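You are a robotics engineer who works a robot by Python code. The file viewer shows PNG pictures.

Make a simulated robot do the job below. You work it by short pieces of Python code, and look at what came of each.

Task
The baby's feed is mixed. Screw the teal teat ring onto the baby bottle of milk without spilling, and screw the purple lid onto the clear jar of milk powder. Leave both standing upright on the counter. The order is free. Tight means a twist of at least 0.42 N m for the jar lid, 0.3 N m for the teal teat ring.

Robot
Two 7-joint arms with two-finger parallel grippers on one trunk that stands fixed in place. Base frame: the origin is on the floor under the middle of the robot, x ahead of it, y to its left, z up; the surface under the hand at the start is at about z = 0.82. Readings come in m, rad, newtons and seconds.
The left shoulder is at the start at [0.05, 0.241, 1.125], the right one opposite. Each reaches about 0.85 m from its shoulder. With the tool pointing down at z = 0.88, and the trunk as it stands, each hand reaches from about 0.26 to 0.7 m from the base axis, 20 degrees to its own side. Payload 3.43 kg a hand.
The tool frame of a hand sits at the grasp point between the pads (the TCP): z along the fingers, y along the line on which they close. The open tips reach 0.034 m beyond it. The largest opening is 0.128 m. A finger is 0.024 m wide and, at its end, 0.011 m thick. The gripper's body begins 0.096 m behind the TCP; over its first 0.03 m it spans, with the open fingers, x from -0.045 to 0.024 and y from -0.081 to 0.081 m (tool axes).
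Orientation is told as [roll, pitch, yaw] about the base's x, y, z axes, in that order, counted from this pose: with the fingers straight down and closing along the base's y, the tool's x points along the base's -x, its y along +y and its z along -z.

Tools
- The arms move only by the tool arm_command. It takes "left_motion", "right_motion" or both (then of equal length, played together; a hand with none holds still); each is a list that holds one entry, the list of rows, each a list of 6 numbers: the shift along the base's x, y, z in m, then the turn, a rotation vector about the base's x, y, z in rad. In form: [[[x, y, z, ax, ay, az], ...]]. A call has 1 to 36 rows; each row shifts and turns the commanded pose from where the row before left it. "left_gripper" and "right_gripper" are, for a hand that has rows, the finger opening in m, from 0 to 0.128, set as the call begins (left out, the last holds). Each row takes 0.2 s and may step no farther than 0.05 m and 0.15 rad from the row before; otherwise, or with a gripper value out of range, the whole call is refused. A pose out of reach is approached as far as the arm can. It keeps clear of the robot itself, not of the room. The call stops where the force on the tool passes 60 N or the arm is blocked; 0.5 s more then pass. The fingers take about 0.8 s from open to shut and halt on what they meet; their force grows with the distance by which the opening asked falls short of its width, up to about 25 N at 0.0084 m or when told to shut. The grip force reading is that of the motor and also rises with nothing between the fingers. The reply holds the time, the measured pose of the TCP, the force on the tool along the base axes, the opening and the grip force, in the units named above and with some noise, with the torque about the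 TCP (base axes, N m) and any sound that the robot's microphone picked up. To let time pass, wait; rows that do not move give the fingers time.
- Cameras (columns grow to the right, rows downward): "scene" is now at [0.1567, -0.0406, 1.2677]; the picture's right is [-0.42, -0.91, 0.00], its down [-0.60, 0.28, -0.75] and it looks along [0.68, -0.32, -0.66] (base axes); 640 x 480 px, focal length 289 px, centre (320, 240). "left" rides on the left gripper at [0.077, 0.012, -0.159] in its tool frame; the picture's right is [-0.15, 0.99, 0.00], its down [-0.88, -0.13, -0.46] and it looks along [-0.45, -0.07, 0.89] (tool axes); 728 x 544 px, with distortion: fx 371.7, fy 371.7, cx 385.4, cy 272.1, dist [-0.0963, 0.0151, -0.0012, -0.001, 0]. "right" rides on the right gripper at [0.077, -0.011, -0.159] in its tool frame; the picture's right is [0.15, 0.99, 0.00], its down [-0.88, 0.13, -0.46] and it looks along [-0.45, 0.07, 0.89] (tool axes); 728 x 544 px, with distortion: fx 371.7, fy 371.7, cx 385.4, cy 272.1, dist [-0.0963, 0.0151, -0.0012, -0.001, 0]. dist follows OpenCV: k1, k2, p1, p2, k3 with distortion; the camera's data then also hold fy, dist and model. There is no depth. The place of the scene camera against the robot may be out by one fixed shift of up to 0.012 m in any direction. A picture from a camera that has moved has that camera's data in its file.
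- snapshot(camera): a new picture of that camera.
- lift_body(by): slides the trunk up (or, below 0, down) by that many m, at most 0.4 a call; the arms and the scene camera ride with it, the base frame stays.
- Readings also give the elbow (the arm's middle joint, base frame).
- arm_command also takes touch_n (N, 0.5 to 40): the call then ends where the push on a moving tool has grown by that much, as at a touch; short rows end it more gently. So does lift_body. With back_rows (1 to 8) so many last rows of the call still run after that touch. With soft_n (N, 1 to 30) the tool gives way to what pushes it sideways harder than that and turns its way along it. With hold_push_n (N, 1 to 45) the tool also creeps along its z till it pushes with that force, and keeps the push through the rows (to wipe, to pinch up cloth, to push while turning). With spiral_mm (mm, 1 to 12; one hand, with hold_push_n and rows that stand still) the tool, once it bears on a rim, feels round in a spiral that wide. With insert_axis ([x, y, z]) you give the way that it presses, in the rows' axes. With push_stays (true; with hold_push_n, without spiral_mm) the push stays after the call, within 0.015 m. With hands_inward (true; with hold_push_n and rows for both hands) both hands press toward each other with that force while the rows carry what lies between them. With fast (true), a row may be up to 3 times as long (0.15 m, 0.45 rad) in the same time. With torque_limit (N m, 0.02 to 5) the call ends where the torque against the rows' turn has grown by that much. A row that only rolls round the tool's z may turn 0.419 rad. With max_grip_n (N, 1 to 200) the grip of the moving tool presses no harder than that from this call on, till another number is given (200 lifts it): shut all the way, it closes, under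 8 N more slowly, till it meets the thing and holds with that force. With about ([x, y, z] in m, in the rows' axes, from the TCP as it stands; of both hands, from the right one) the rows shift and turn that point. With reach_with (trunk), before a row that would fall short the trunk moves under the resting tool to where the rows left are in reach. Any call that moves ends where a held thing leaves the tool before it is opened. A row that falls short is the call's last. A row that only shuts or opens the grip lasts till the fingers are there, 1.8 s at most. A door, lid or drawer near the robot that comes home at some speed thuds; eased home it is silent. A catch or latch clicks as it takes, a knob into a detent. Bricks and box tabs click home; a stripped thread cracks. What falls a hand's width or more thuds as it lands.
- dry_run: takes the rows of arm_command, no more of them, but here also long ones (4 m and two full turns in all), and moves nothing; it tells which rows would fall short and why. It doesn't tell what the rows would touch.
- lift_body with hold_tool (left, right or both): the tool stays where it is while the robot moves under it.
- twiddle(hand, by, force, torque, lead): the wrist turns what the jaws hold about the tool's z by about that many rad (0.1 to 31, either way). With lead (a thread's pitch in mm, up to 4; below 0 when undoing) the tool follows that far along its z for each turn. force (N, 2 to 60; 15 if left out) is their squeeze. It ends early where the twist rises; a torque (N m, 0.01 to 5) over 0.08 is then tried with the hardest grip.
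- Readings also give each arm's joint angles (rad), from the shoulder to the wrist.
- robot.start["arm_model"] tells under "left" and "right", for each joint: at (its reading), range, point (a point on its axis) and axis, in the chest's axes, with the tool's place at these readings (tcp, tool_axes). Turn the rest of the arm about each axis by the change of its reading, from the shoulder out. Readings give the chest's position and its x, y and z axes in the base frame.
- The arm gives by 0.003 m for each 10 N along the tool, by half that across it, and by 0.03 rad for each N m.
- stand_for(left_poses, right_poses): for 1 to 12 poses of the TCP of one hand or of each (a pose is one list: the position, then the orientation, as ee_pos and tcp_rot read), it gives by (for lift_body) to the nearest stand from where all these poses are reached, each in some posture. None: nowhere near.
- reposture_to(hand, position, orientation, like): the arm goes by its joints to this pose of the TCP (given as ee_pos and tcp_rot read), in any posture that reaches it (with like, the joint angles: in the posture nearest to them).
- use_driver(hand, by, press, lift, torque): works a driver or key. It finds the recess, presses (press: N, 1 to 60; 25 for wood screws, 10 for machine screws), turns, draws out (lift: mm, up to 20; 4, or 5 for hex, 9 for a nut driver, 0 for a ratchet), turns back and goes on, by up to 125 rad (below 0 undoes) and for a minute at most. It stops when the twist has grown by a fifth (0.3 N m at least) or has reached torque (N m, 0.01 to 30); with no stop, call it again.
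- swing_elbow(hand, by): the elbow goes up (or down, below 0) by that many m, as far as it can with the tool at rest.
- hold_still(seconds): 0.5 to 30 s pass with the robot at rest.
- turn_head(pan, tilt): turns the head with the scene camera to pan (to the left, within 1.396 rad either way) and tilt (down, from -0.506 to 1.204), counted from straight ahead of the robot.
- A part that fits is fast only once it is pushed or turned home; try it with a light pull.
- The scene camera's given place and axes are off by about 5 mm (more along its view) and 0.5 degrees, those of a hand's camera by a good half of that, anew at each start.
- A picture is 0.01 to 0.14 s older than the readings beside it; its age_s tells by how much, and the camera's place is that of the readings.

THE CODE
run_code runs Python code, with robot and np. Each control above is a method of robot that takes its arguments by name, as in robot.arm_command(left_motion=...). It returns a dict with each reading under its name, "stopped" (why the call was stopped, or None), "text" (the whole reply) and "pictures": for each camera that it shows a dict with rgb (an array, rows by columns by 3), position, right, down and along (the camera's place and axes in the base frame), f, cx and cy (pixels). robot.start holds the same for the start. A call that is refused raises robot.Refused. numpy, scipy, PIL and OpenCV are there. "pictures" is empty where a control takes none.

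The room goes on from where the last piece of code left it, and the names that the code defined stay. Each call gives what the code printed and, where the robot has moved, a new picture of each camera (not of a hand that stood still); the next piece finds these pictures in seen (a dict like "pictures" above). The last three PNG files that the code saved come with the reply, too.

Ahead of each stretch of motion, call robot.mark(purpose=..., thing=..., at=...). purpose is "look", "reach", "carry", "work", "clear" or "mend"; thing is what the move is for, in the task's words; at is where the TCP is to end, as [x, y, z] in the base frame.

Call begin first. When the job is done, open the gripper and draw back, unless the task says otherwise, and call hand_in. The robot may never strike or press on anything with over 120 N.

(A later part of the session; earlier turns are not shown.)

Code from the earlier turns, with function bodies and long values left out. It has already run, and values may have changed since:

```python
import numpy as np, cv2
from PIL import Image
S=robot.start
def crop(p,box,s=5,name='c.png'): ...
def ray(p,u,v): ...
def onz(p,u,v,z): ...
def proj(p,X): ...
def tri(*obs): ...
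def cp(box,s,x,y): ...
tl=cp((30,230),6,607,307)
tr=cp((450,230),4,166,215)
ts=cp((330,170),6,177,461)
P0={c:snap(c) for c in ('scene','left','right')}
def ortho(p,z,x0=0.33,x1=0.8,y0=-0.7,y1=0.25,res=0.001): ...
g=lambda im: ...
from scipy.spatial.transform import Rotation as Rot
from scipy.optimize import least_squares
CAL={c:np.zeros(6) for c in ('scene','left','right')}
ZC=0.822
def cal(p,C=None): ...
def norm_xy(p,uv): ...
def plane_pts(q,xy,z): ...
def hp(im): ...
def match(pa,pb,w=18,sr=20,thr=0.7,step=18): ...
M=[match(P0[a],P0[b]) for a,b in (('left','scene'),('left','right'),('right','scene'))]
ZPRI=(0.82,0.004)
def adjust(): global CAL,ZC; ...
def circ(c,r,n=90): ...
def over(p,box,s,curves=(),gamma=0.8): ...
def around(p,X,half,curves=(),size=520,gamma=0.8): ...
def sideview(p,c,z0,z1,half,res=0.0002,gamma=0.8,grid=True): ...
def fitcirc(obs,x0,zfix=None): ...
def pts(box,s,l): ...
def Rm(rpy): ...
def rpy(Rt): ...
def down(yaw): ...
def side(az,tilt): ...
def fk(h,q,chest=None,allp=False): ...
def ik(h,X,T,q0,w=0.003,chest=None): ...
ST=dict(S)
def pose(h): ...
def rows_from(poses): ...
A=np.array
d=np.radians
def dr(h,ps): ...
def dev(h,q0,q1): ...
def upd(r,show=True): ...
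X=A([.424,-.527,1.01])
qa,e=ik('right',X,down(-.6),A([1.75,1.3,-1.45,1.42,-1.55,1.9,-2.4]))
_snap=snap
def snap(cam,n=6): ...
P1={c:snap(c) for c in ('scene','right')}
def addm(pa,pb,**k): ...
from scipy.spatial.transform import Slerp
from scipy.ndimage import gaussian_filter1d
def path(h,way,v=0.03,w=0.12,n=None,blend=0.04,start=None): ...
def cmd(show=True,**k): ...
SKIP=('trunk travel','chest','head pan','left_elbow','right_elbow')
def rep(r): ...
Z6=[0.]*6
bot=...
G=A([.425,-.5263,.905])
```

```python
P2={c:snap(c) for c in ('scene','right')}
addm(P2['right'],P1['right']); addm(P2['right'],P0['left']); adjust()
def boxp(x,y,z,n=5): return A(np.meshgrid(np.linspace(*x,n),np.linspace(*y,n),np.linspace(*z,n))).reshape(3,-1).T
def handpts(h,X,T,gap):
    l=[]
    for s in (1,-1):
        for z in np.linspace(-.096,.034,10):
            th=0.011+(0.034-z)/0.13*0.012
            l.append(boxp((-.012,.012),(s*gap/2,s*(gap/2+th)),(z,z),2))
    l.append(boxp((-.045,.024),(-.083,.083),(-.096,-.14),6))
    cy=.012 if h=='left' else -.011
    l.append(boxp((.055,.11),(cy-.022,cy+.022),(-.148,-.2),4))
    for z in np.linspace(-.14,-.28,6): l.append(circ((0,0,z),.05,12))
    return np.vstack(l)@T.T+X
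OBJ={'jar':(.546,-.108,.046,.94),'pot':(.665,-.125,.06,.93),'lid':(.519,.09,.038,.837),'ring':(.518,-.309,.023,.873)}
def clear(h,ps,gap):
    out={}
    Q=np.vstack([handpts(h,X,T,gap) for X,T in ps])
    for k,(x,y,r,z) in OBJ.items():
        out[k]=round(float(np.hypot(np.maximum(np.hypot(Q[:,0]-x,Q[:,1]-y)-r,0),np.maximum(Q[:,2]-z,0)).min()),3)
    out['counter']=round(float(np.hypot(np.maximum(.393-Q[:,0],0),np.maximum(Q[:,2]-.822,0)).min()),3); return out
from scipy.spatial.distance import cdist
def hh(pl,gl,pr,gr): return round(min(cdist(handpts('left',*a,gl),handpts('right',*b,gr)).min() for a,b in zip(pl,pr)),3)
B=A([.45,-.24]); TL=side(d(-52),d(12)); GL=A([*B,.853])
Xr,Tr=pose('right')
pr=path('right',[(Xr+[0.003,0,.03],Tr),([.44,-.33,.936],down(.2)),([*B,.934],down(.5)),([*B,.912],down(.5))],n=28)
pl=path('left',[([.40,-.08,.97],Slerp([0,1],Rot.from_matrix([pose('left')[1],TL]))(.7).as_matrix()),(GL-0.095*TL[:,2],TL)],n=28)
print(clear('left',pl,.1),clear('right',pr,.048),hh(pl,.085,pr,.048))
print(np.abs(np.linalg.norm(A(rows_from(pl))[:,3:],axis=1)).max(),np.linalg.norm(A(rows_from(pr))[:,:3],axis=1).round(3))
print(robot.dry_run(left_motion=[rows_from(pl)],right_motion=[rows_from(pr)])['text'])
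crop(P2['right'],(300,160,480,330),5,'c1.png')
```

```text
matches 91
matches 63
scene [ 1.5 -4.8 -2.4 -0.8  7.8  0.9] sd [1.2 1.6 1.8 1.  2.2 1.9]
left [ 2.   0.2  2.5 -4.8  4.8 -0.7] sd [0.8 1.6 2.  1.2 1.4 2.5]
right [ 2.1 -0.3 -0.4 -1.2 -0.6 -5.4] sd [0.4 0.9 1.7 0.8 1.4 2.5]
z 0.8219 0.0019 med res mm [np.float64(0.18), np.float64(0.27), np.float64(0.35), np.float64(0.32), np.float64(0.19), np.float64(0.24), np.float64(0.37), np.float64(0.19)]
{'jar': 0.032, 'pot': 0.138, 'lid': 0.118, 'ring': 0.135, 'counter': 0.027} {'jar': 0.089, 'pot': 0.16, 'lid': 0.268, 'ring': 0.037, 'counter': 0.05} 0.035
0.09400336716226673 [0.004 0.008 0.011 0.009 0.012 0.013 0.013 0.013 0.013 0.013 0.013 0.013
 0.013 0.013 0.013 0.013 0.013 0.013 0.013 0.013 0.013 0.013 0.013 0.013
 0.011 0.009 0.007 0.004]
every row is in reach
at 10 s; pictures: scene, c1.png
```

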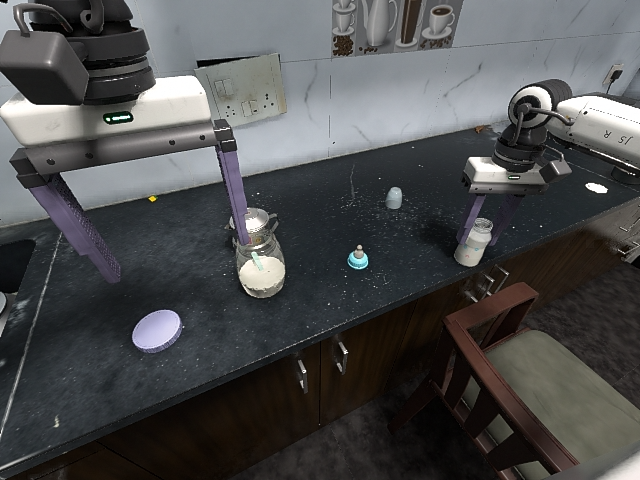

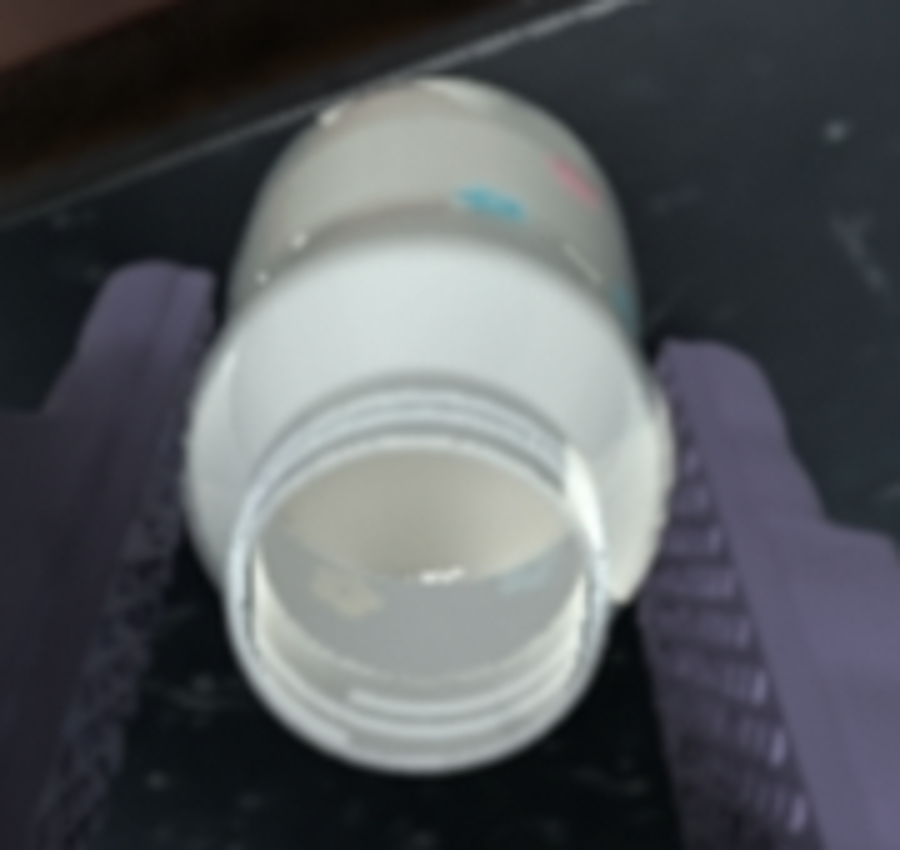

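```python
robot.mark(purpose='carry',thing='baby bottle',at=[.45,-.24,.906])
cmd(left=rows_from(pl),right=rows_from(pr),left_gripper=0.085)
X,T=pose('right')
r=cmd(right=[[0,0,-(X[2]-.9045)/3,0,0,0]]*3,touch_n=2.0)
```

```text
clock: 17.2
left_ee_pos: [0.3921, -0.165, 0.8717]
left_tcp_rot: [0.001, 1.357, 2.232]
left_ft_force: [0.2, 0.8, 0.2]
left_wrist_torque: [0.04, -0.03, -0.02]
left_finger_gap: 0.0847
left_grip_force: 0.1
left_joint angles: [1.222, 0.222, -1.986, 2.004, -0.452, -0.988, -1.388]
right_ee_pos: [0.4499, -0.2374, 0.9112]
right_tcp_rot: [0.003, -0.006, 0.493]
right_ft_force: [-0.2, 0.4, -1.0]
right_wrist_torque: [-0.02, 0.01, 0.02]
right_finger_gap: 0.0481
right_grip_force: 12.7
right_joint angles: [1.545, 0.895, -1.466, 1.845, -1.564, 1.651, -2.683]
left joints allow a turn about the tool's z of: [2.094, -3.316]
right joints allow a turn about the tool's z of: [5.585, -0.175] 
--
clock: 18.5
left_ee_pos: [0.392, -0.165, 0.8715]
left_tcp_rot: [-0.004, 1.357, 2.225]
left_ft_force: [0.0, -0.1, 0.0]
left_wrist_torque: [0.0, 0.02, 0.0]
left_finger_gap: 0.0847
left_grip_force: 0.1
left_joint angles: [1.222, 0.222, -1.986, 2.004, -0.452, -0.986, -1.388]
right_ee_pos: [0.4497, -0.237, 0.9066]
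right_tcp_rot: [0.003, -0.006, 0.493]
right_ft_force: [-0.4, 0.9, -0.2]
right_wrist_torque: [-0.03, 0.01, 0.03]
right_finger_gap: 0.0481
right_grip_force: 13.9
right_joint angles: [1.536, 0.895, -1.47, 1.847, -1.571, 1.642, -2.684]
right joints allow a turn about the tool's z of: [5.585, -0.175]
stopped in row 3 (right hand): the force on the tool changed by as much as was asked; the commanded pose now lies on the row's line, as far along as the tool got 
--
at 18 s; pictures: scene, right, left
```

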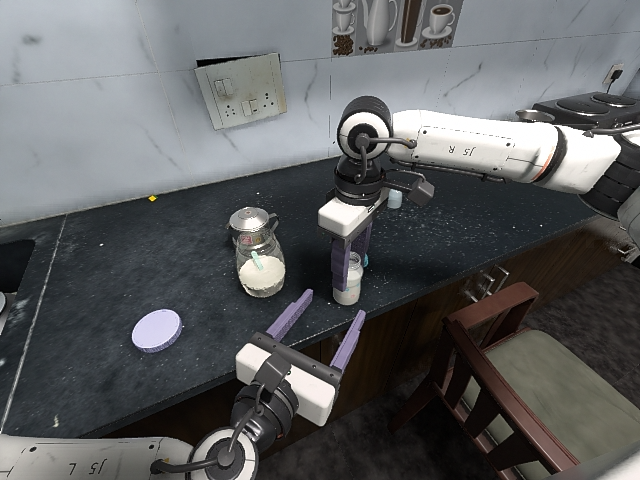

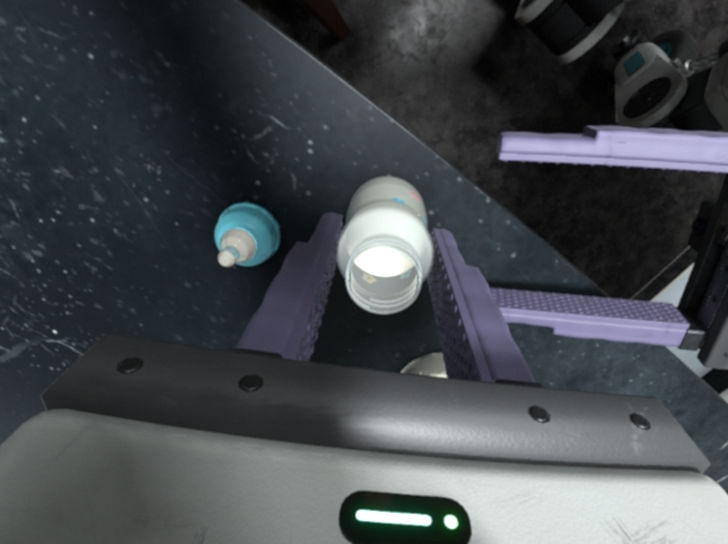

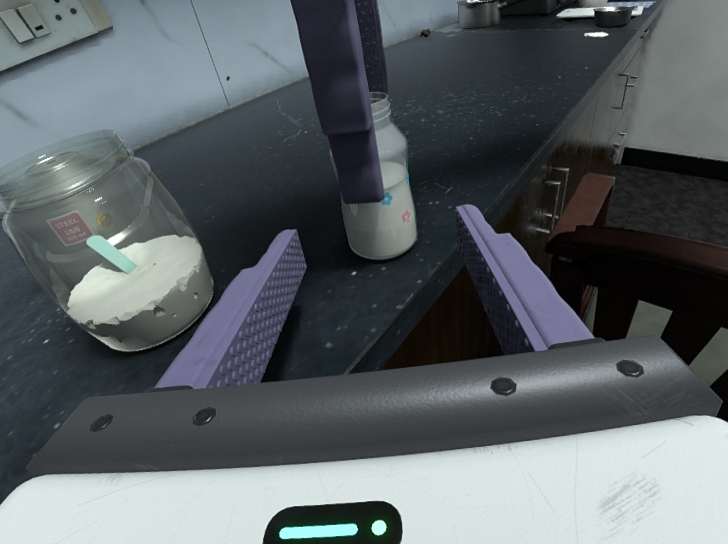

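```python
CMD={'left':pl[-1],'right':(A([.4496,-.2377,.9066]),down(.5)@Tr.T@down(-.5))}
print(rpy(CMD['right'][1]))
P3={c:snap(c) for c in ('scene','right','left')}; ST3=dict(ST)
addm(P3['right'],P1['right']); addm(P3['right'],P0['left']); addm(P3['right'],P2['right']); addm(P3['right'],P1['scene']); addm(P3['left'],P0['left'],thr=.6); adjust()
Image.fromarray(np.hstack([sideview(P3[c],(0.4497,-0.237),0.79,0.97,0.04) for c in ('scene','right','left')])).save('c1.png')
Image.fromarray(np.hstack([sideview(P3[c],(0.546,-0.108),0.79,0.98,0.055) for c in ('scene','left')])).save('c2.png')
crop(P3['right'],(200,190,295,280),10,'c3.png')
```

```text
[ 0.00501496 -0.00297493  0.49498504]
matches 63
matches 67
matches 72
matches 113
matches 93
scene [ 0.4 -3.7 -2.8  0.5  7.5 -1.6] sd [0.6 0.5 0.5 0.8 0.9 0.6]
left [ 3.9 -0.9  3.1 -5.7  3.3 -3.9] sd [0.3 0.3 0.5 0.4 0.6 0.7]
right [ 2.3  1.5 -1.2  0.2 -0.4 -9.2] sd [0.3 0.2 0.4 0.4 0.3 0.7]
z 0.8215 0.0005 med res mm [np.float64(0.27), np.float64(0.38), np.float64(0.37), np.float64(0.35), np.float64(0.4), np.float64(0.26), np.float64(0.76), np.float64(0.46), np.float64(0.33), np.float64(0.21), np.float64(0.73), np.float64(0.33), np.float64(0.57)]
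at 18 s; pictures: c1.png, c2.png, c3.png
```

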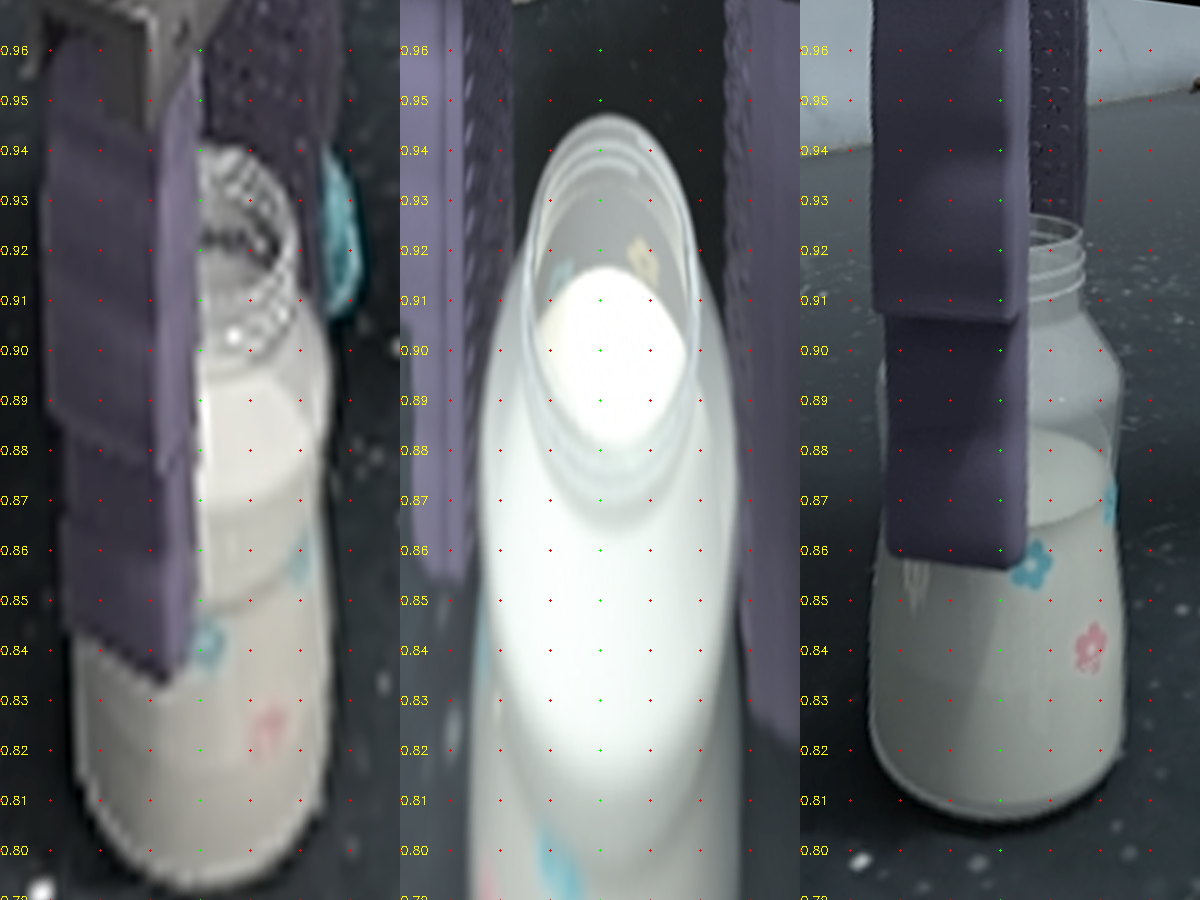

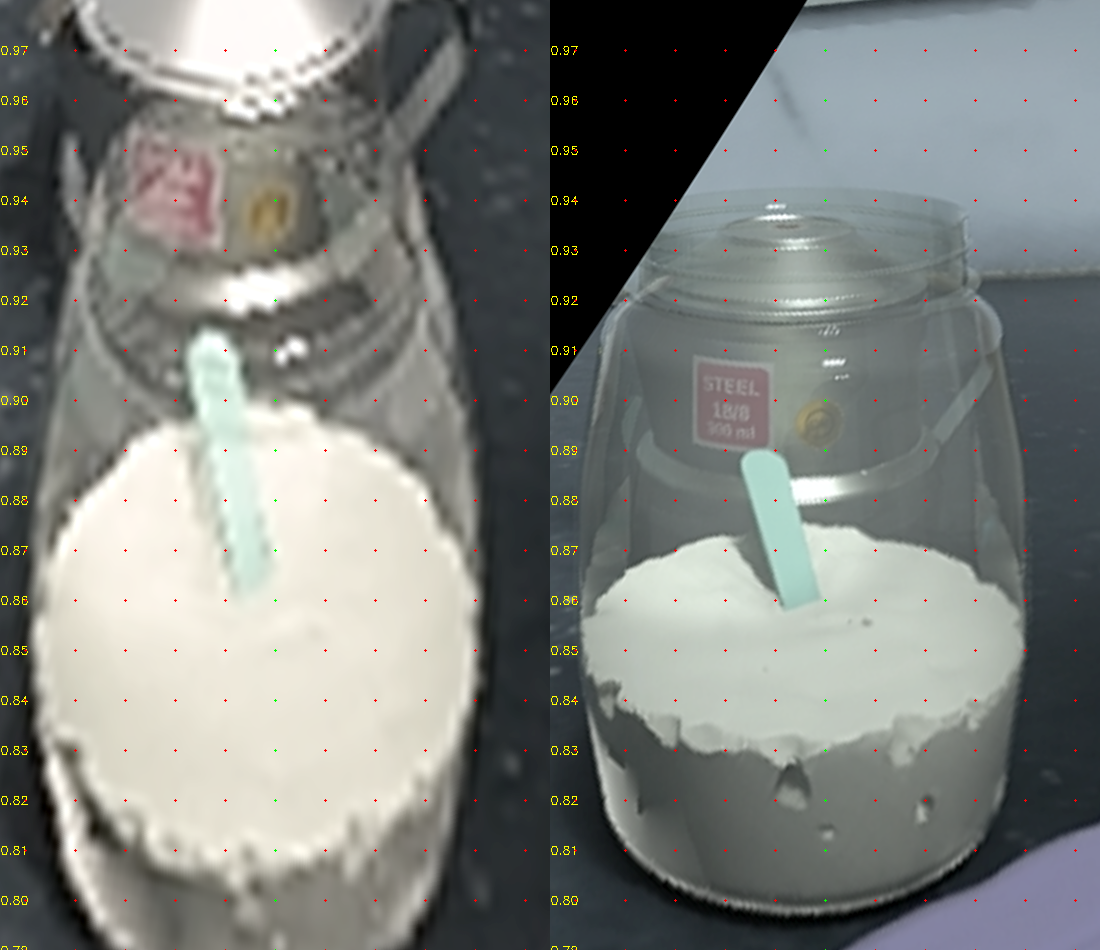

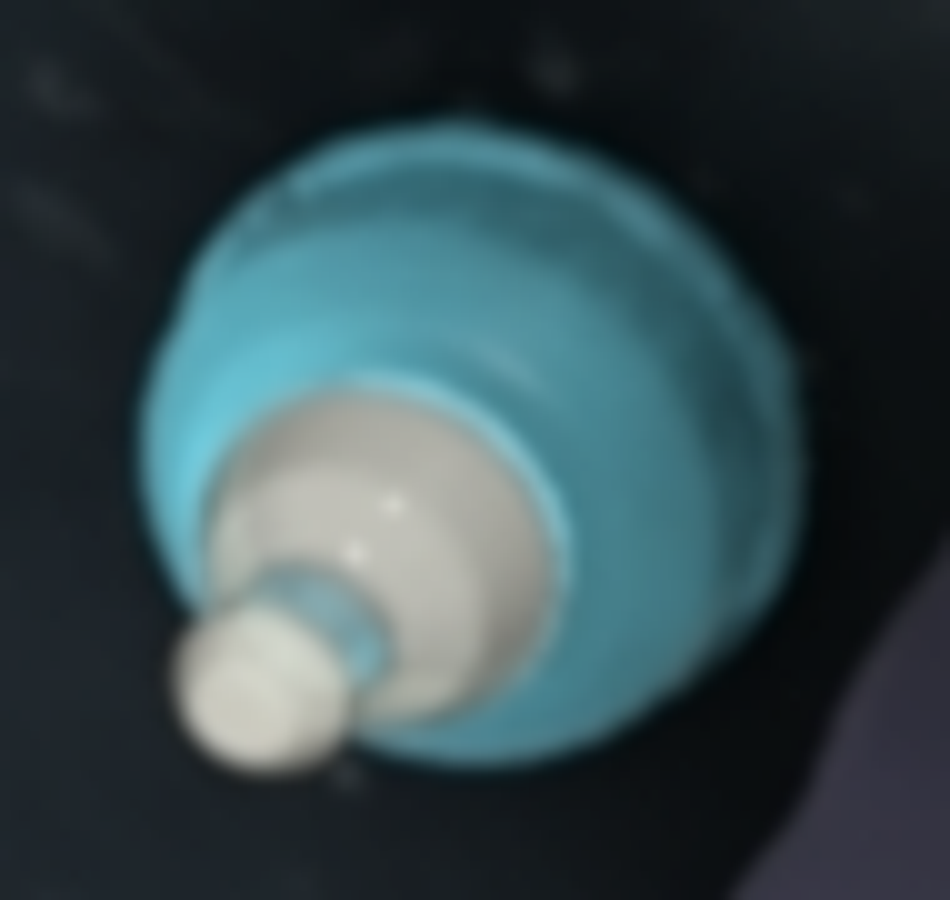

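```python
def tiles(p,cs,h=14,s=10):
    return np.hstack([over(p,(u-h,v-h,u+h,v+h),s) for u,v in cs])
Image.fromarray(np.vstack([tiles(P0['left'],[(100,423),(204,416),(503,386),(630,368)],16,9),tiles(P0['right'],[(130,365),(250,383),(539,414),(640,422)],16,9)])).save('c1.png')
Image.fromarray(np.vstack([tiles(P3['left'],[(296,230),(306,267),(457,207),(457,246)],16,9),tiles(P0['right'],[(268,204),(268,245),(503,239),(493,274)],16,9),tiles(P1['right'],[(268,204),(268,245),(503,239),(493,274)],16,9)])).save('c2.png')
crop(P3['right'],(480,110,728,360),4,'c3.png')
```

```text
at 18 s; pictures: c1.png, c2.png, c3.png
```

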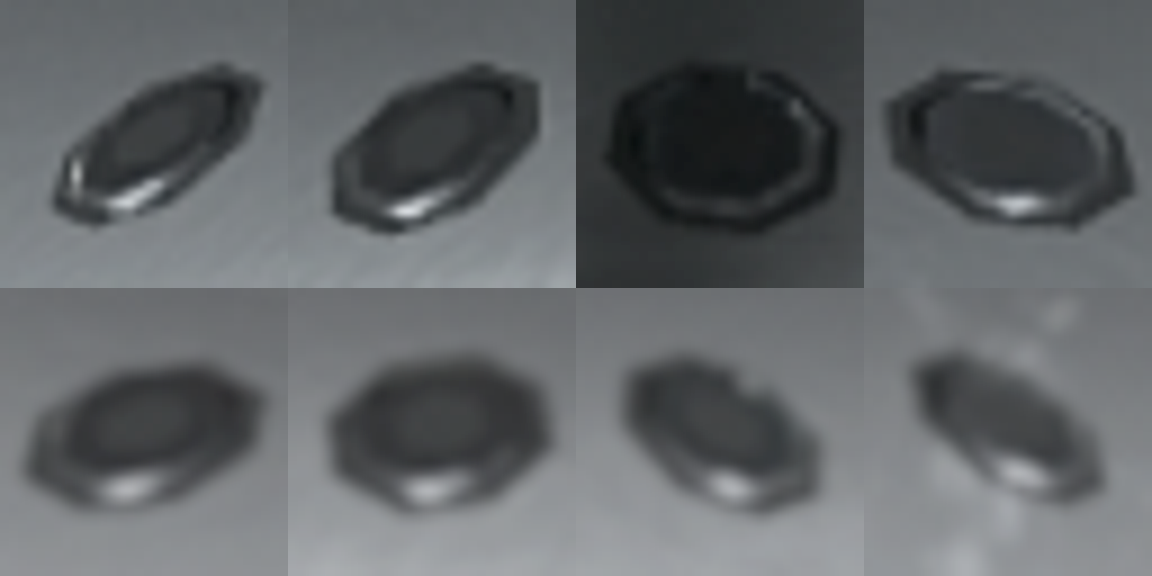

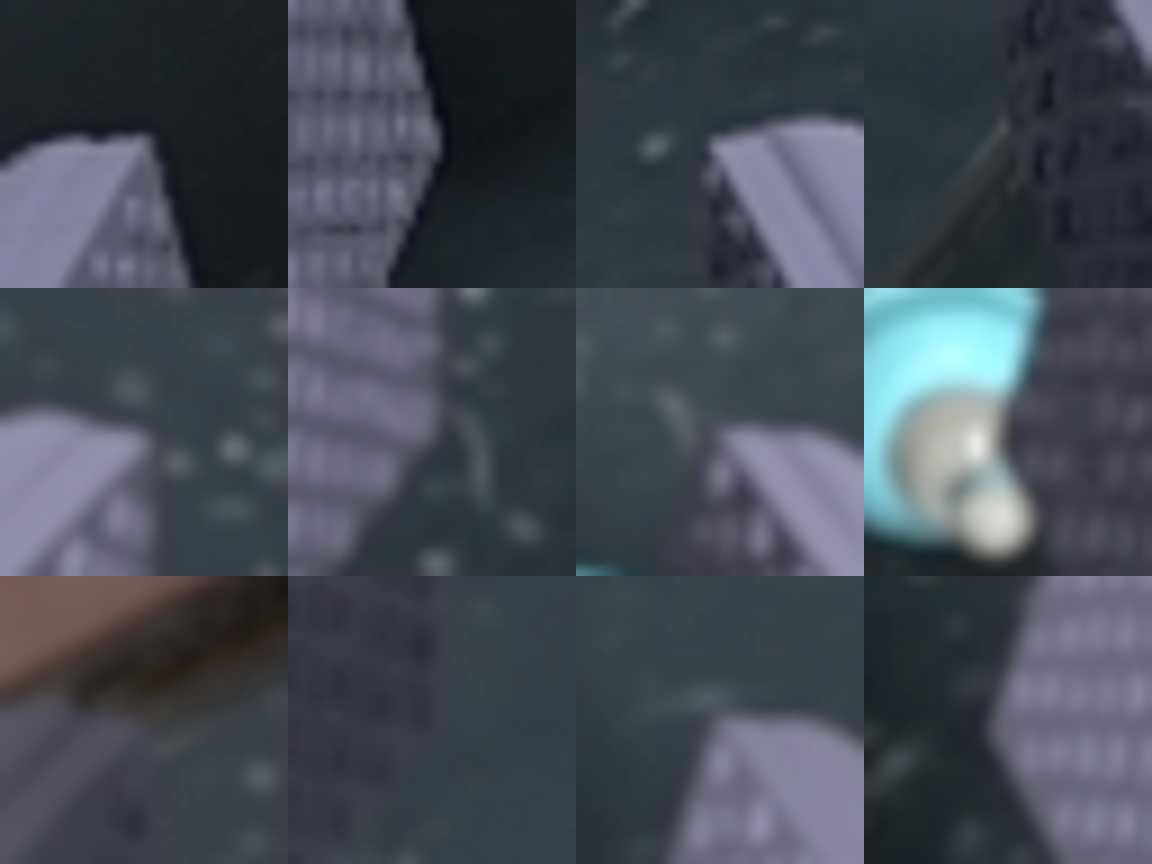

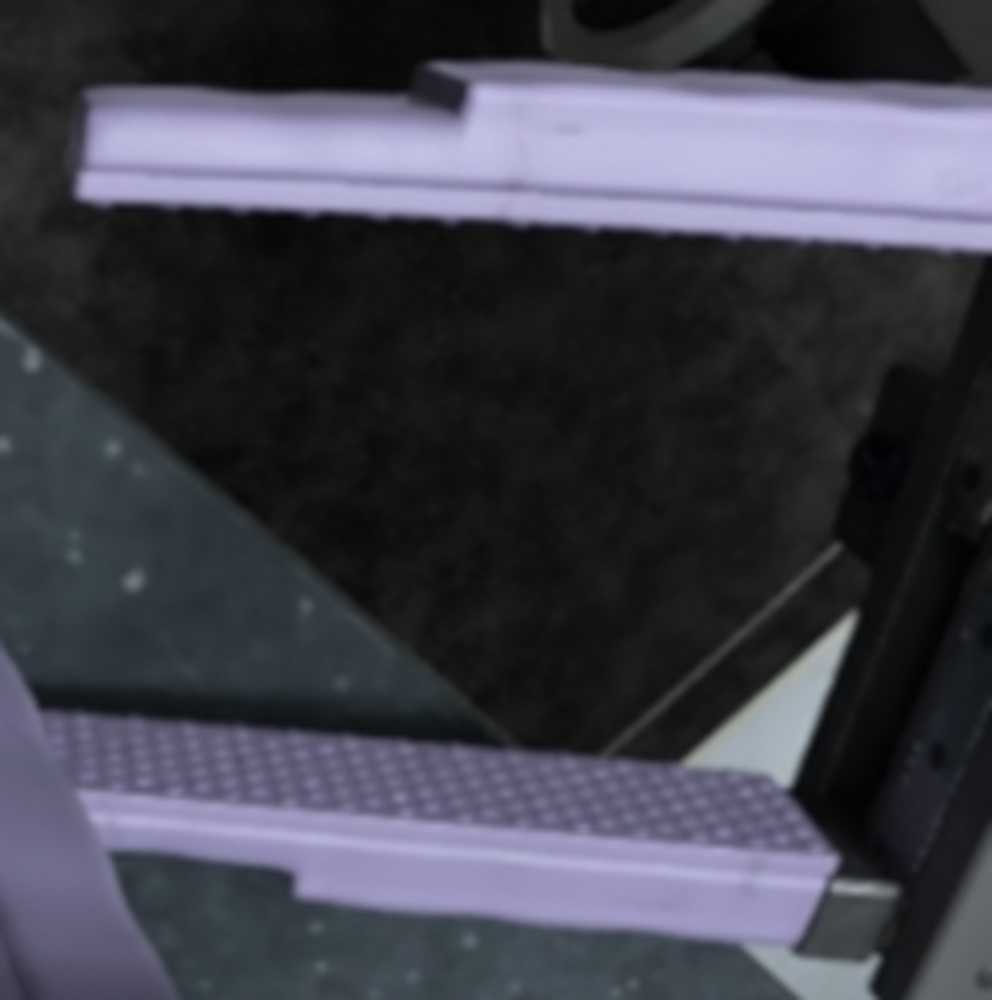

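```python
def tp(c,x,y): return cp((c[0]-16,c[1]-16),9,x%288,y%288)
def toolcam(p,X,T):
    q={k:v for k,v in p.items() if k not in('e',)}; q['position']=T.T@(p['position']-X)
    for k in ('right','down','along'): q[k]=T.T@p[k]
    return q
TC={h:toolcam(P0[h],A(S[h+'_ee_pos']),Rm(S[h+'_tcp_rot'])) for h in ('left','right')}
for h in TC: print(TC[h]['position'].round(4),toolcam(P3[h],*pose(h))['position'].round(4))
# finger corners: (hand, uv, sx, sy, gap)
FC=[('left',tp((296,230),151,136),1,-1,.0847),('left',tp((306,267),443,146),-1,-1,.0847),('left',tp((457,207),708,143),1,1,.0847),('left',tp((457,246),1012,150),-1,1,.0847),
('left',cp((220,180),4,153,221),1,-1,.1277),('left',cp((220,180),4,199,365),-1,-1,.1277),('left',cp((220,180),4,1105,86),1,1,.1277),
('right',tp((268,204),152,432),1,-1,.128),('right',tp((268,245),440,434),-1,-1,.128),('right',tp((503,239),717,430),1,1,.128),('right',tp((493,274),991,728),-1,1,.128)]
SCR=[('left',tp((100,423),158,146),-1,0),('left',tp((204,416),436,148),-1,1),('left',tp((503,386),723,147),1,1),('left',tp((630,368),1009,148),1,0),
('right',tp((130,365),146,438),-1,0),('right',tp((250,383),440,435),-1,1),('right',tp((539,414),722,435),1,1),('right',tp((640,422),1008,428),1,0)]
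XF=[(P3['right'],cp((480,110),4,77,202),pose('left'),1,1,.0847)]
def cal(p,C=None,E=None):
    e=(C or CAL)[p['cam']]
    Mx=np.stack([p['right'],p['down'],p['along']],1); U,_,Vt=np.linalg.svd(Mx); Mx=U@Vt
    ee=E.get(id(p)) if E is not None else p.get('e')
    if ee is not None: e=e+ee
    q=dict(p); q['position']=p['position']+Mx@e[:3]; q['right'],q['down'],q['along']=(Mx@Rot.from_rotvec(e[3:]).as_matrix()).T; return q
GEO=A([.012,.034,0,.024,-.103,.06,.033])
def adjust(verbose=True):
    global CAL,ZC,GEO
    pics=list({id(p):p for m in M for p in m[:2] if p['cam']!='scene'}.values())
    def unp(x): return {'scene':x[:6],'left':x[6:12],'right':x[12:18]},x[18],x[19:26],{id(p):x[26+6*i:32+6*i] for i,p in enumerate(pics)}
    allp=list({id(p):p for m in M for p in m[:2]}.values())
    def res(x,parts=False):
        C,z,g,E=unp(x); r=[]; Q={id(p):cal(p,C,E) for p in allp}; tc={h:cal(TC[h],C,{}) for h in TC}
        for pa,pb,a,b in M:
            k=max(1,len(a)//50); a,b=a[::k],b[::k]
            r.append(min(1,np.sqrt(25/len(a)))*((plane_pts(Q[id(pa)],a,z)-plane_pts(Q[id(pb)],b,z))[:,:2]/0.0004).ravel())
        f=[(proj(tc[h],[sx*g[0],sy*(gap/2+g[2]),g[1]])[0]-uv)/.6 for h,uv,sx,sy,gap in FC]
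        sc=[(proj(tc[h],[g[3],sy*g[5+k],g[4]])[0]-uv)/.8 for h,uv,sy,k in SCR]
        xf=[(proj(Q[id(p)],X+T@A([sx*g[0],sy*(gap/2+g[2]),g[1]]))[0]-uv)/2 for p,uv,(X,T),sx,sy,gap in XF]
        if parts: return f,sc,xf
        r+=f+sc+xf
        r.append((g-[.012,.034,0,.022,-.103,.06,.033])/[.001,.0005,.0007,.004,.01,.03,.03])
        r.append(x[:6]/0.008)
        for o in (6,12): r.append(x[o:o+3]/0.0025); r.append(x[o+3:o+6]/0.004)
        for e in E.values(): r.append(e/([.0008]*3+[.002]*3))
        r.append([(z-ZPRI[0])/ZPRI[1]]); return np.concatenate(r)
    s=least_squares(res,np.r_[CAL['scene'],CAL['left'],CAL['right'],ZC,GEO,np.concatenate([p.get('e',np.zeros(6)) for p in pics])],loss='soft_l1',x_scale=0.001,max_nfev=25)
    CAL,ZC,GEO,E=unp(s.x)
    for p in pics: p['e']=E[id(p)]
    for c in CAL: print(c,(CAL[c]*1000).round(1))
    print('z',round(ZC,4),'geo',GEO.round(4),'res',[float(round(1000*np.median(np.linalg.norm(plane_pts(cal(pa),a,ZC)-plane_pts(cal(pb),b,ZC),axis=1)),2)) for pa,pb,a,b in M])
    if verbose:
        for p in pics: print(p['cam'],p['position'].round(2),(p['e']*1000).round(1))
        for a in res(s.x,True): print(A(a).round(1).tolist())
adjust()
tip1=None
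print('teat',tri((cal(P0['left']),*tl),(cal(P0['right']),*tr),(cal(P0['scene']),*ts),(cal(P3['right']),*cp((200,190),10,262,685))))
print('ring',fitcirc([(P3['right'],pts((200,190),10,[(230,220),(330,145),(450,120),(580,145),(700,235),(790,360),(803,490),(770,600)]))],[.518,-.309,.824,.022],ZC+.002))
Image.fromarray(np.hstack([sideview(P3[c],(0.4497,-0.237),0.79,0.97,0.04) for c in ('scene','right','left')])).save('c1.png')
```

```text
[ 0.0777  0.0119 -0.1574] [ 0.0785  0.0101 -0.158 ]
[ 0.0784 -0.0109 -0.1578] [ 0.0776 -0.0144 -0.1575]
scene [-0.7 -4.  -1.7 -1.4 11.   2. ]
left [ 3.4  0.5  4.2 -4.3  3.1  0.6]
right [-0.2  0.9  1.4  1.8  0.4 -2.3]
z 0.8184 geo [ 0.0115  0.0342  0.0004  0.0226 -0.1039  0.0533  0.0292] res [0.18, 0.15, 0.29, 0.24, 0.08, 0.11, 0.11, 0.08, 0.09, 0.1, 0.08, 0.28, 0.21]
left [0.36 0.01 1.23] [ 0.4  0.3  0.6 -0.  -0.8  0.7]
right [ 0.31 -0.48  1.3 ] [ 0.1  0.1 -0.9  0.6 -0.7 -1.1]
right [ 0.35 -0.49  1.17] [ 0.5  0.2 -0.1  0.2 -1.5 -1. ]
right [ 0.35 -0.5   1.07] [ 0.3 -0.6  0.3  1.1 -0.4 -0.9]
right [ 0.39 -0.29  1.06] [ 0.8 -0.  -1.3  0.3  0.2 -2. ]
left [ 0.3  -0.06  0.98] [ 1.5 -0.2  0.8 -1.7  0.4  1.1]
[[-0.1, 0.4], [-0.4, -0.2], [-0.5, -0.4], [1.1, -0.1], [1.0, -0.5], [1.7, 1.3], [-0.5, -0.7], [0.8, 1.3], [-0.2, -1.6], [0.6, 0.4], [1.0, 0.9]]
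[[-0.2, 0.2], [-0.4, 0.4], [-0.1, -0.0], [-0.1, -0.2], [-0.1, -0.7], [-0.1, -0.5], [-0.5, 0.2], [-0.5, 0.4]]
[[1.3, -0.0]]
teat (array([ 0.5212, -0.3078,  0.8627]), [0.0002, 0.0003, 0.0001, 0.0002])
ring (array([ 0.5206, -0.3078,  0.8241,  0.0224]), 0.19)
at 18 s; pictures: c1.png
```

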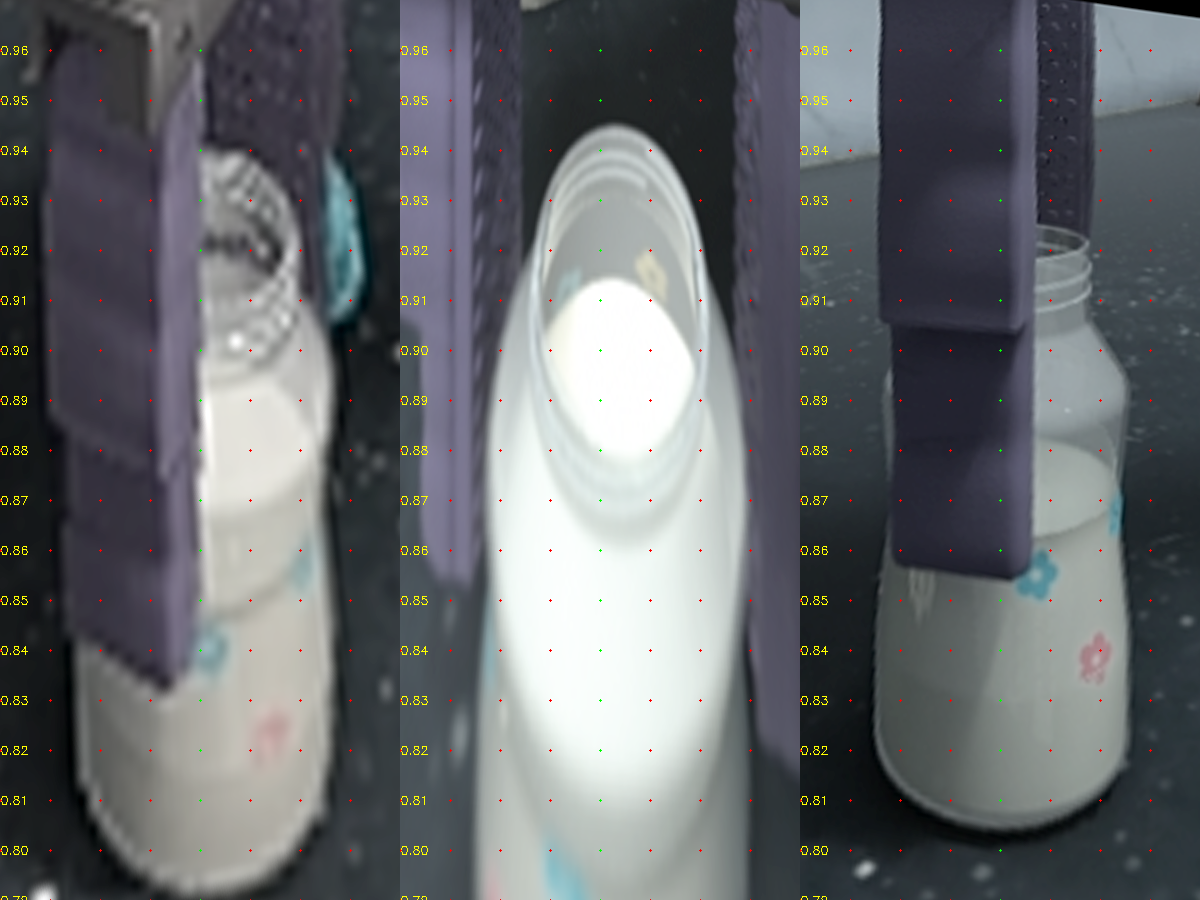

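```python
def camM(p):
    Mx=np.stack([p['right'],p['down'],p['along']],1); U,_,Vt=np.linalg.svd(Mx); return U@Vt
def tcp_cam(p,use_e=False):
    t=TC[p['cam']]
    if use_e: p,t=cal(p),cal(t)
    T=camM(p)@camM(t).T; return p['position']-T@t['position'],T
for p,X,r_,q in ((P1['right'],[0.4241,-0.527,1.0093],[0,.001,-.6],[1.676,1.326,-1.309,1.435,-1.595,1.934,-2.433]),(P2['right'],[.4254,-.5286,.9063],[-.005,.003,-.495],[1.518,1.388,-1.457,1.508,-1.587,1.637,-2.525]),(P3['right'],ST['right_ee_pos'],ST['right_tcp_rot'],ST['right_joint angles']),(P3['left'],ST['left_ee_pos'],ST['left_tcp_rot'],ST['left_joint angles'])):
    a=tcp_cam(p);b=tcp_cam(p,True);f=fk(p['cam'],q)
    print('read',X,r_,'\n cam',a[0].round(4),rpy(a[1]).round(3),'\n cam+e',b[0].round(4),rpy(b[1]).round(3),'\n fk',f[0].round(4),rpy(f[1]).round(3))
print(fk('right',S['right_joint angles'])[0],fk('left',S['left_joint angles'])[0])
print(seen['right']['position'],P3['right']['position'],r['pictures']['right']['position'] if 'right' in r['pictures'] else None)
```

```text
read [0.4241, -0.527, 1.0093] [0, 0.001, -0.6] 
 cam [ 0.4243 -0.529   1.0108] [ 0.002 -0.001 -0.603] 
 cam+e [ 0.4244 -0.5289  1.0109] [ 0.001 -0.001 -0.603] 
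 fk [ 0.4239 -0.5275  1.0103] [ 0.001 -0.    -0.6  ]
read [0.4254, -0.5286, 0.9063] [-0.005, 0.003, -0.495] 
 cam [ 0.4257 -0.5294  0.9077] [-0.003  0.001 -0.499] 
 cam+e [ 0.4252 -0.529   0.907 ] [-0.004  0.002 -0.498] 
 fk [ 0.4244 -0.5281  0.9053] [-0.005  0.003 -0.498]
read [0.4497, -0.237, 0.9066] [0.003, -0.006, 0.493] 
 cam [ 0.452  -0.24    0.9062] [ 0.005 -0.004  0.487] 
 cam+e [ 0.4509 -0.2397  0.9073] [ 0.004 -0.004  0.489] 
 fk [ 0.45   -0.2381  0.9067] [ 0.003 -0.005  0.493]
read [0.392, -0.165, 0.8715] [-0.004, 1.357, 2.225] 
 cam [ 0.3928 -0.164   0.8724] [0.011 1.357 2.238] 
 cam+e [ 0.392  -0.1653  0.8716] [0.007 1.356 2.234] 
 fk [ 0.3918 -0.1656  0.8725] [-0.006  1.356  2.224]
[ 0.38420133 -0.46983651  1.13788204] [ 4.40215012e-01 -7.01132011e-04  1.07047606e+00]
[ 0.3876 -0.2873  1.0636] [ 0.3876 -0.2873  1.0636] None
at 18 s; pictures: none, as the robot has not moved
```

```python
TC['left']['position']=A([.077,.0117,-.159]); TC['right']['position']=A([.077,-.0113,-.159])
for h,l in (('right',[(P0['right'],S['right_tcp_rot']),(P1['right'],[0,.001,-.6]),(P2['right'],[-.005,.003,-.495]),(P3['right'],ST['right_tcp_rot'])]),('left',[(P0['left'],S['left_tcp_rot']),(P3['left'],ST['left_tcp_rot'])])):
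    Mx=Rot.from_matrix([Rm(r_).T@camM(p) for p,r_ in l]).mean().as_matrix(); print(Mx.T.round(4))
    TC[h]['right'],TC[h]['down'],TC[h]['along']=Mx.T
XF=[(P3['right'],cp((480,110),4,77,202),tcp_cam(P3['left']),1,1,.0847)]
adjust()
def bias(p): 
    h=p['cam']; a=tcp_cam(p,True); return (a[0]-pose(h)[0]).round(4),Rot.from_matrix(a[1]@pose(h)[1].T).as_rotvec().round(4)
print('bias',bias(P3['right']),bias(P3['left']))
print('teat',tri((cal(P0['left']),*tl),(cal(P0['right']),*tr),(cal(P0['scene']),*ts),(cal(P3['right']),*cp((200,190),10,262,685))))
print('right tcp',tcp_cam(P3['right'],True)[0])
Bc=tcp_cam(P3['right'],True)[0]
Image.fromarray(np.hstack([sideview(P3[c],Bc,0.79,0.97,0.04) for c in ('scene','right','left')])).save('c1.png')
```

```text
[[ 0.1456  0.9893  0.001 ]
 [-0.8809  0.1301 -0.455 ]
 [-0.4503  0.0653  0.8905]]
[[-1.468e-01  9.892e-01  4.000e-04]
 [-8.803e-01 -1.305e-01 -4.560e-01]
 [-4.510e-01 -6.730e-02  8.900e-01]]
scene [-0.3 -3.4 -1.5 -1.3 11.   1.8]
left [ 3.4 -0.4  4.3 -3.9  2.8  0.7]
right [ 0.5 -0.4  0.9  2.5 -0.  -3.6]
z 0.8191 geo [ 0.0115  0.0335  0.0006  0.0228 -0.1052  0.0531  0.0291] res [0.18, 0.16, 0.29, 0.24, 0.08, 0.11, 0.1, 0.08, 0.09, 0.09, 0.07, 0.29, 0.21]
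left [0.36 0.01 1.23] [-0.1  0.2  0.6 -0.4 -0.6  0.4]
right [ 0.31 -0.48  1.3 ] [ 0.2  0.7 -0.2 -0.  -0.4 -0.1]
right [ 0.35 -0.49  1.17] [ 0.2  0.5  0.1 -0.4 -1.2  0. ]
right [ 0.35 -0.5   1.07] [ 0.1 -0.2  0.3  0.4 -0.1  0. ]
right [ 0.39 -0.29  1.06] [ 0.8  0.8 -1.1 -0.5  0.7 -0.9]
left [ 0.3  -0.06  0.98] [ 2.3  0.5  0.4 -2.1  0.5  0.9]
[[-0.2, 0.3], [-0.6, -0.3], [-0.4, -0.3], [1.1, -0.1], [1.0, -0.7], [1.6, 1.1], [-0.6, -0.5], [0.4, 1.4], [-0.4, -1.5], [0.4, -0.3], [0.9, 0.2]]
[[-0.2, 0.1], [-0.2, 0.3], [0.1, -0.0], [-0.2, -0.1], [-0.1, 0.1], [-0.1, -0.1], [-0.4, -0.1], [-0.2, -0.2]]
[[0.0, 2.0]]
bias (array([ 0.0004, -0.0025, -0.0003]), array([-0.0005,  0.002 , -0.0015])) (array([-0.    , -0.0014, -0.    ]), array([ 0.0009,  0.0021, -0.0014]))
teat (array([ 0.5199, -0.3074,  0.8633]), [0.0002, 0.0003, 0.0001, 0.0002])
right tcp [ 0.45009714 -0.23945299  0.9063143 ]
at 18 s; pictures: c1.png
```

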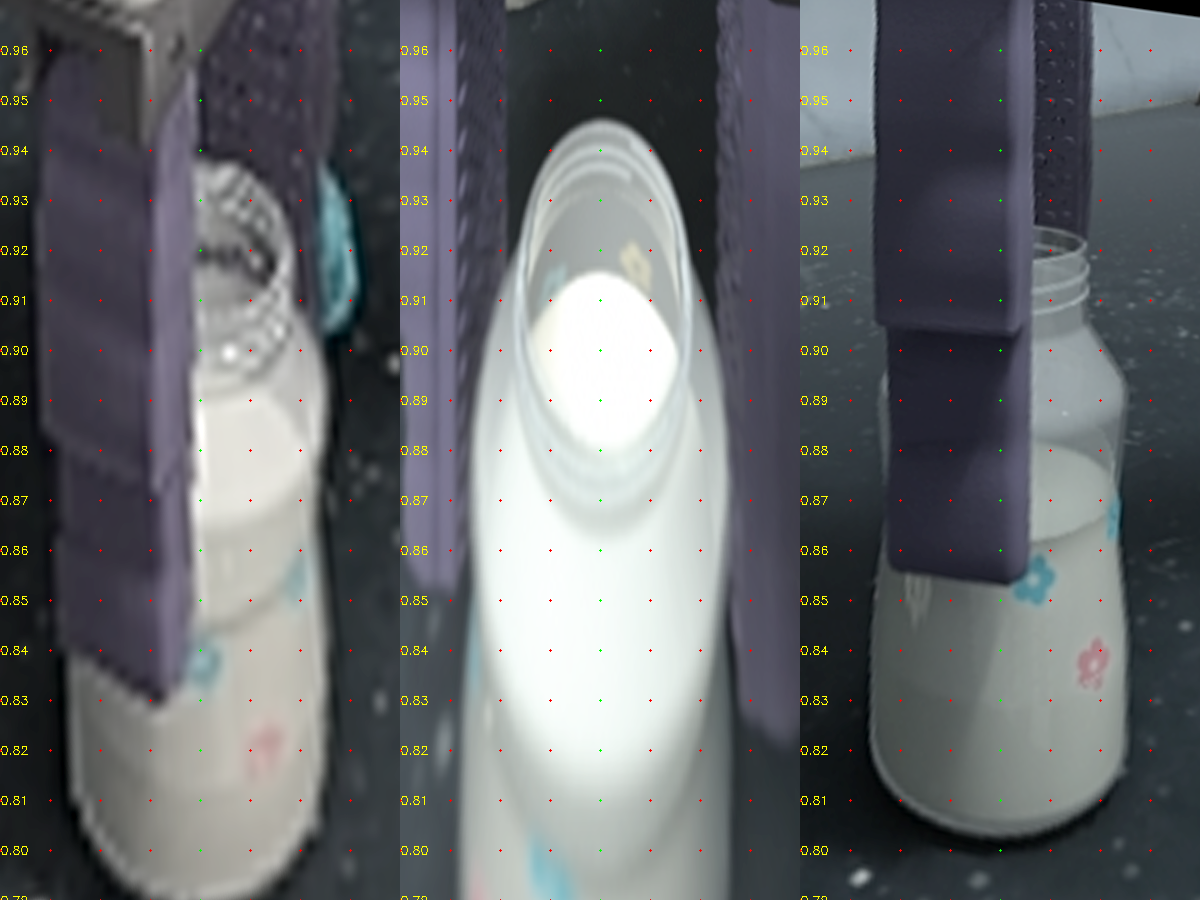

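```python
def go(h,way,**k): return path(h,way,start=CMD[h],**k)
def run(left=None,right=None,**k):
    if left is not None: k['left']=rows_from(left)
    if right is not None: k['right']=rows_from(right)
    r=cmd(**k)
    for h,p in (('left',left),('right',right)):
        if p is not None: CMD[h]=p[-1] if not r['stopped'] else (pose(h)[0],p[-1][1])
    return r
OBJ['bottle']=(.45,-.2395,.026,.922); OBJ['ring']=(.52,-.3074,.023,.87)
TL=side(d(-52),d(14)); GL=A([.4498,-.2383,.85])
RG=A([.5196,-.3055,.866])
pr=go('right',[([.4496,-.2377,.975],down(.495)),([.5196,-.3055,.97],down(-.25)),(RG,down(-.25))],n=16,blend=.035,w=.25)
pl=go('left',[(GL,TL)],n=12); pl=[pl[0]]*4+pl
print(clear('left',pl,.075),clear('right',pr,.066),hh(pl,.075,pr,.066))
print(np.linalg.norm(A(rows_from(pr))[:,3:],axis=1).max(),np.linalg.norm(A(rows_from(pr))[:,:3],axis=1).max())
pr=go('right',[([.4496,-.2377,.975],down(.4)),([.5196,-.3055,.97],down(-.05)),(RG,down(-.35))],n=16,blend=.035,w=.25)
print(clear('right',pr,.066),hh(pl,.075,pr,.066),np.linalg.norm(A(rows_from(pr))[:,3:],axis=1).max())
t=robot.dry_run(left_motion=[rows_from(pl)],right_motion=[rows_from(pr)])['text']; print(t)
if t.startswith('every') and hh(pl,.075,pr,.066)>.015:
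    robot.mark(purpose='clear',thing='baby bottle',at=pose('right')[0].tolist())
    cmd(right=[Z6],right_gripper=0.066,show=False)
    robot.mark(purpose='reach',thing='teal teat ring',at=RG.tolist())
    run(left=pl,right=pr,left_gripper=0.075)
```

```text
{'jar': 0.039, 'pot': 0.131, 'lid': 0.137, 'ring': 0.044, 'bottle': 0.011, 'counter': 0.008} {'jar': 0.072, 'pot': 0.084, 'lid': 0.259, 'ring': 0.01, 'bottle': 0.007, 'counter': 0.01} 0.022
0.14723099772197487 0.01928427971188218
{'jar': 0.071, 'pot': 0.086, 'lid': 0.259, 'ring': 0.01, 'bottle': 0.007, 'counter': 0.01} 0.022 0.08893147513407873
every row is in reach
clock: 22.6
left_ee_pos: [0.449, -0.2382, 0.8492]
left_tcp_rot: [-0.005, 1.321, 2.226]
left_ft_force: [-0.2, -0.4, -0.7]
left_wrist_torque: [0.02, -0.01, 0.03]
left_finger_gap: 0.0744
left_grip_force: 0.0
left_joint angles: [1.21, 0.007, -1.932, 1.613, -0.36, -0.794, -1.363]
right_ee_pos: [0.52, -0.3062, 0.8647]
right_tcp_rot: [0.0, 0.0, -0.352]
right_ft_force: [0.1, 0.3, 0.4]
right_wrist_torque: [-0.01, -0.01, -0.04]
right_finger_gap: 0.0657
right_grip_force: 0.1
right_joint angles: [1.47, 0.869, -1.497, 1.494, -1.637, 1.562, -2.166]
left joints allow a turn about the tool's z of: [1.396, -2.967]
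right joints allow a turn about the tool's z of: [5.061, -0.698] 
--
at 23 s; pictures: scene, right, left
```

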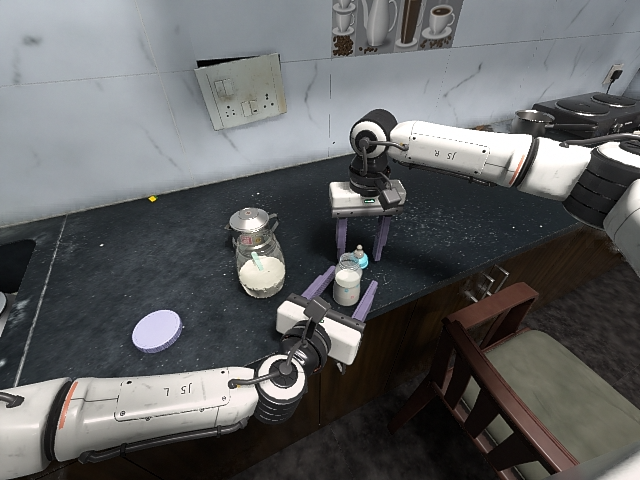

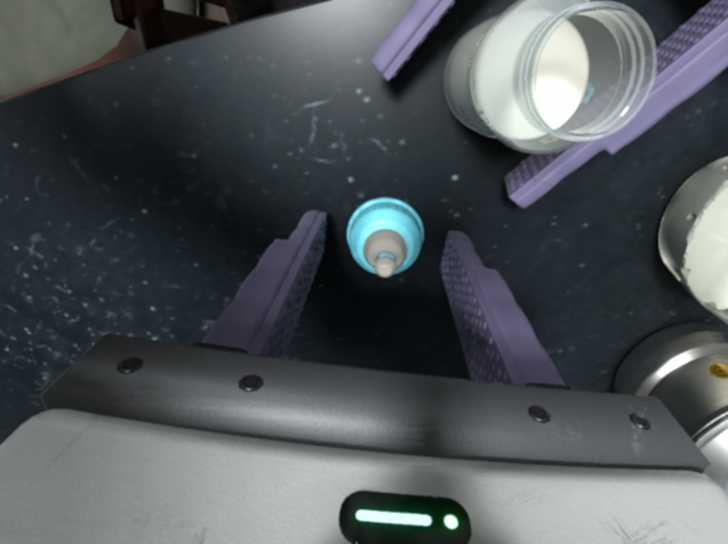

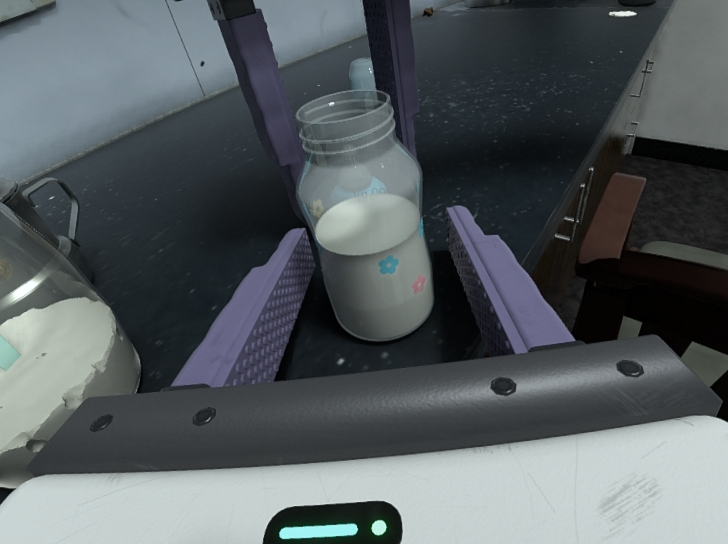

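```python
P4={c:snap(c) for c in ('scene','right','left')}
addm(P4['right'],P1['right']); addm(P4['right'],P3['right']); addm(P4['right'],P0['left']); adjust(False)
print('bias',bias(P4['right']),bias(P4['left']))
crop(P4['right'],(335,185,435,290),9,'c1.png')
Xl,Tl=tcp_cam(P4['left'],True); print(Xl,tcp_cam(P4['right'],True)[0])
Image.fromarray(np.hstack([sideview(P4[c],Xl,0.79,0.97,0.04) for c in ('scene','right','left')])).save('c2.png')
print('teat',tri((cal(P4['right']),385.5,267.5),(cal(P3['right']),*cp((200,190),10,262,685)),(cal(P0['left']),*tl)))
```

```text
matches 54
matches 29
matches 47
scene [-0.2 -3.4 -1.4 -1.3 11.   1.9]
left [ 3.3 -0.4  4.3 -4.   3.   0.7]
right [ 0.6 -0.5  0.9  2.4 -0.5 -3.4]
z 0.8191 geo [ 0.0115  0.0336  0.0006  0.023  -0.1053  0.0529  0.029 ] res [0.18, 0.16, 0.29, 0.24, 0.08, 0.1, 0.1, 0.08, 0.1, 0.1, 0.07, 0.28, 0.21, 0.11, 0.12, 0.08]
bias (array([-0.0006, -0.0014,  0.    ]), array([-0.002 , -0.0013,  0.0004])) (array([0.0007, 0.0006, 0.0002]), array([-0.0006,  0.0006,  0.0002]))
[ 0.44969453 -0.23756442  0.84940392] [ 0.519404   -0.30760737  0.8647463 ]
teat (array([ 0.5199, -0.3076,  0.8631]), [0.0004, 0.0002, 0.0002])
at 23 s; pictures: c1.png, c2.png
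```

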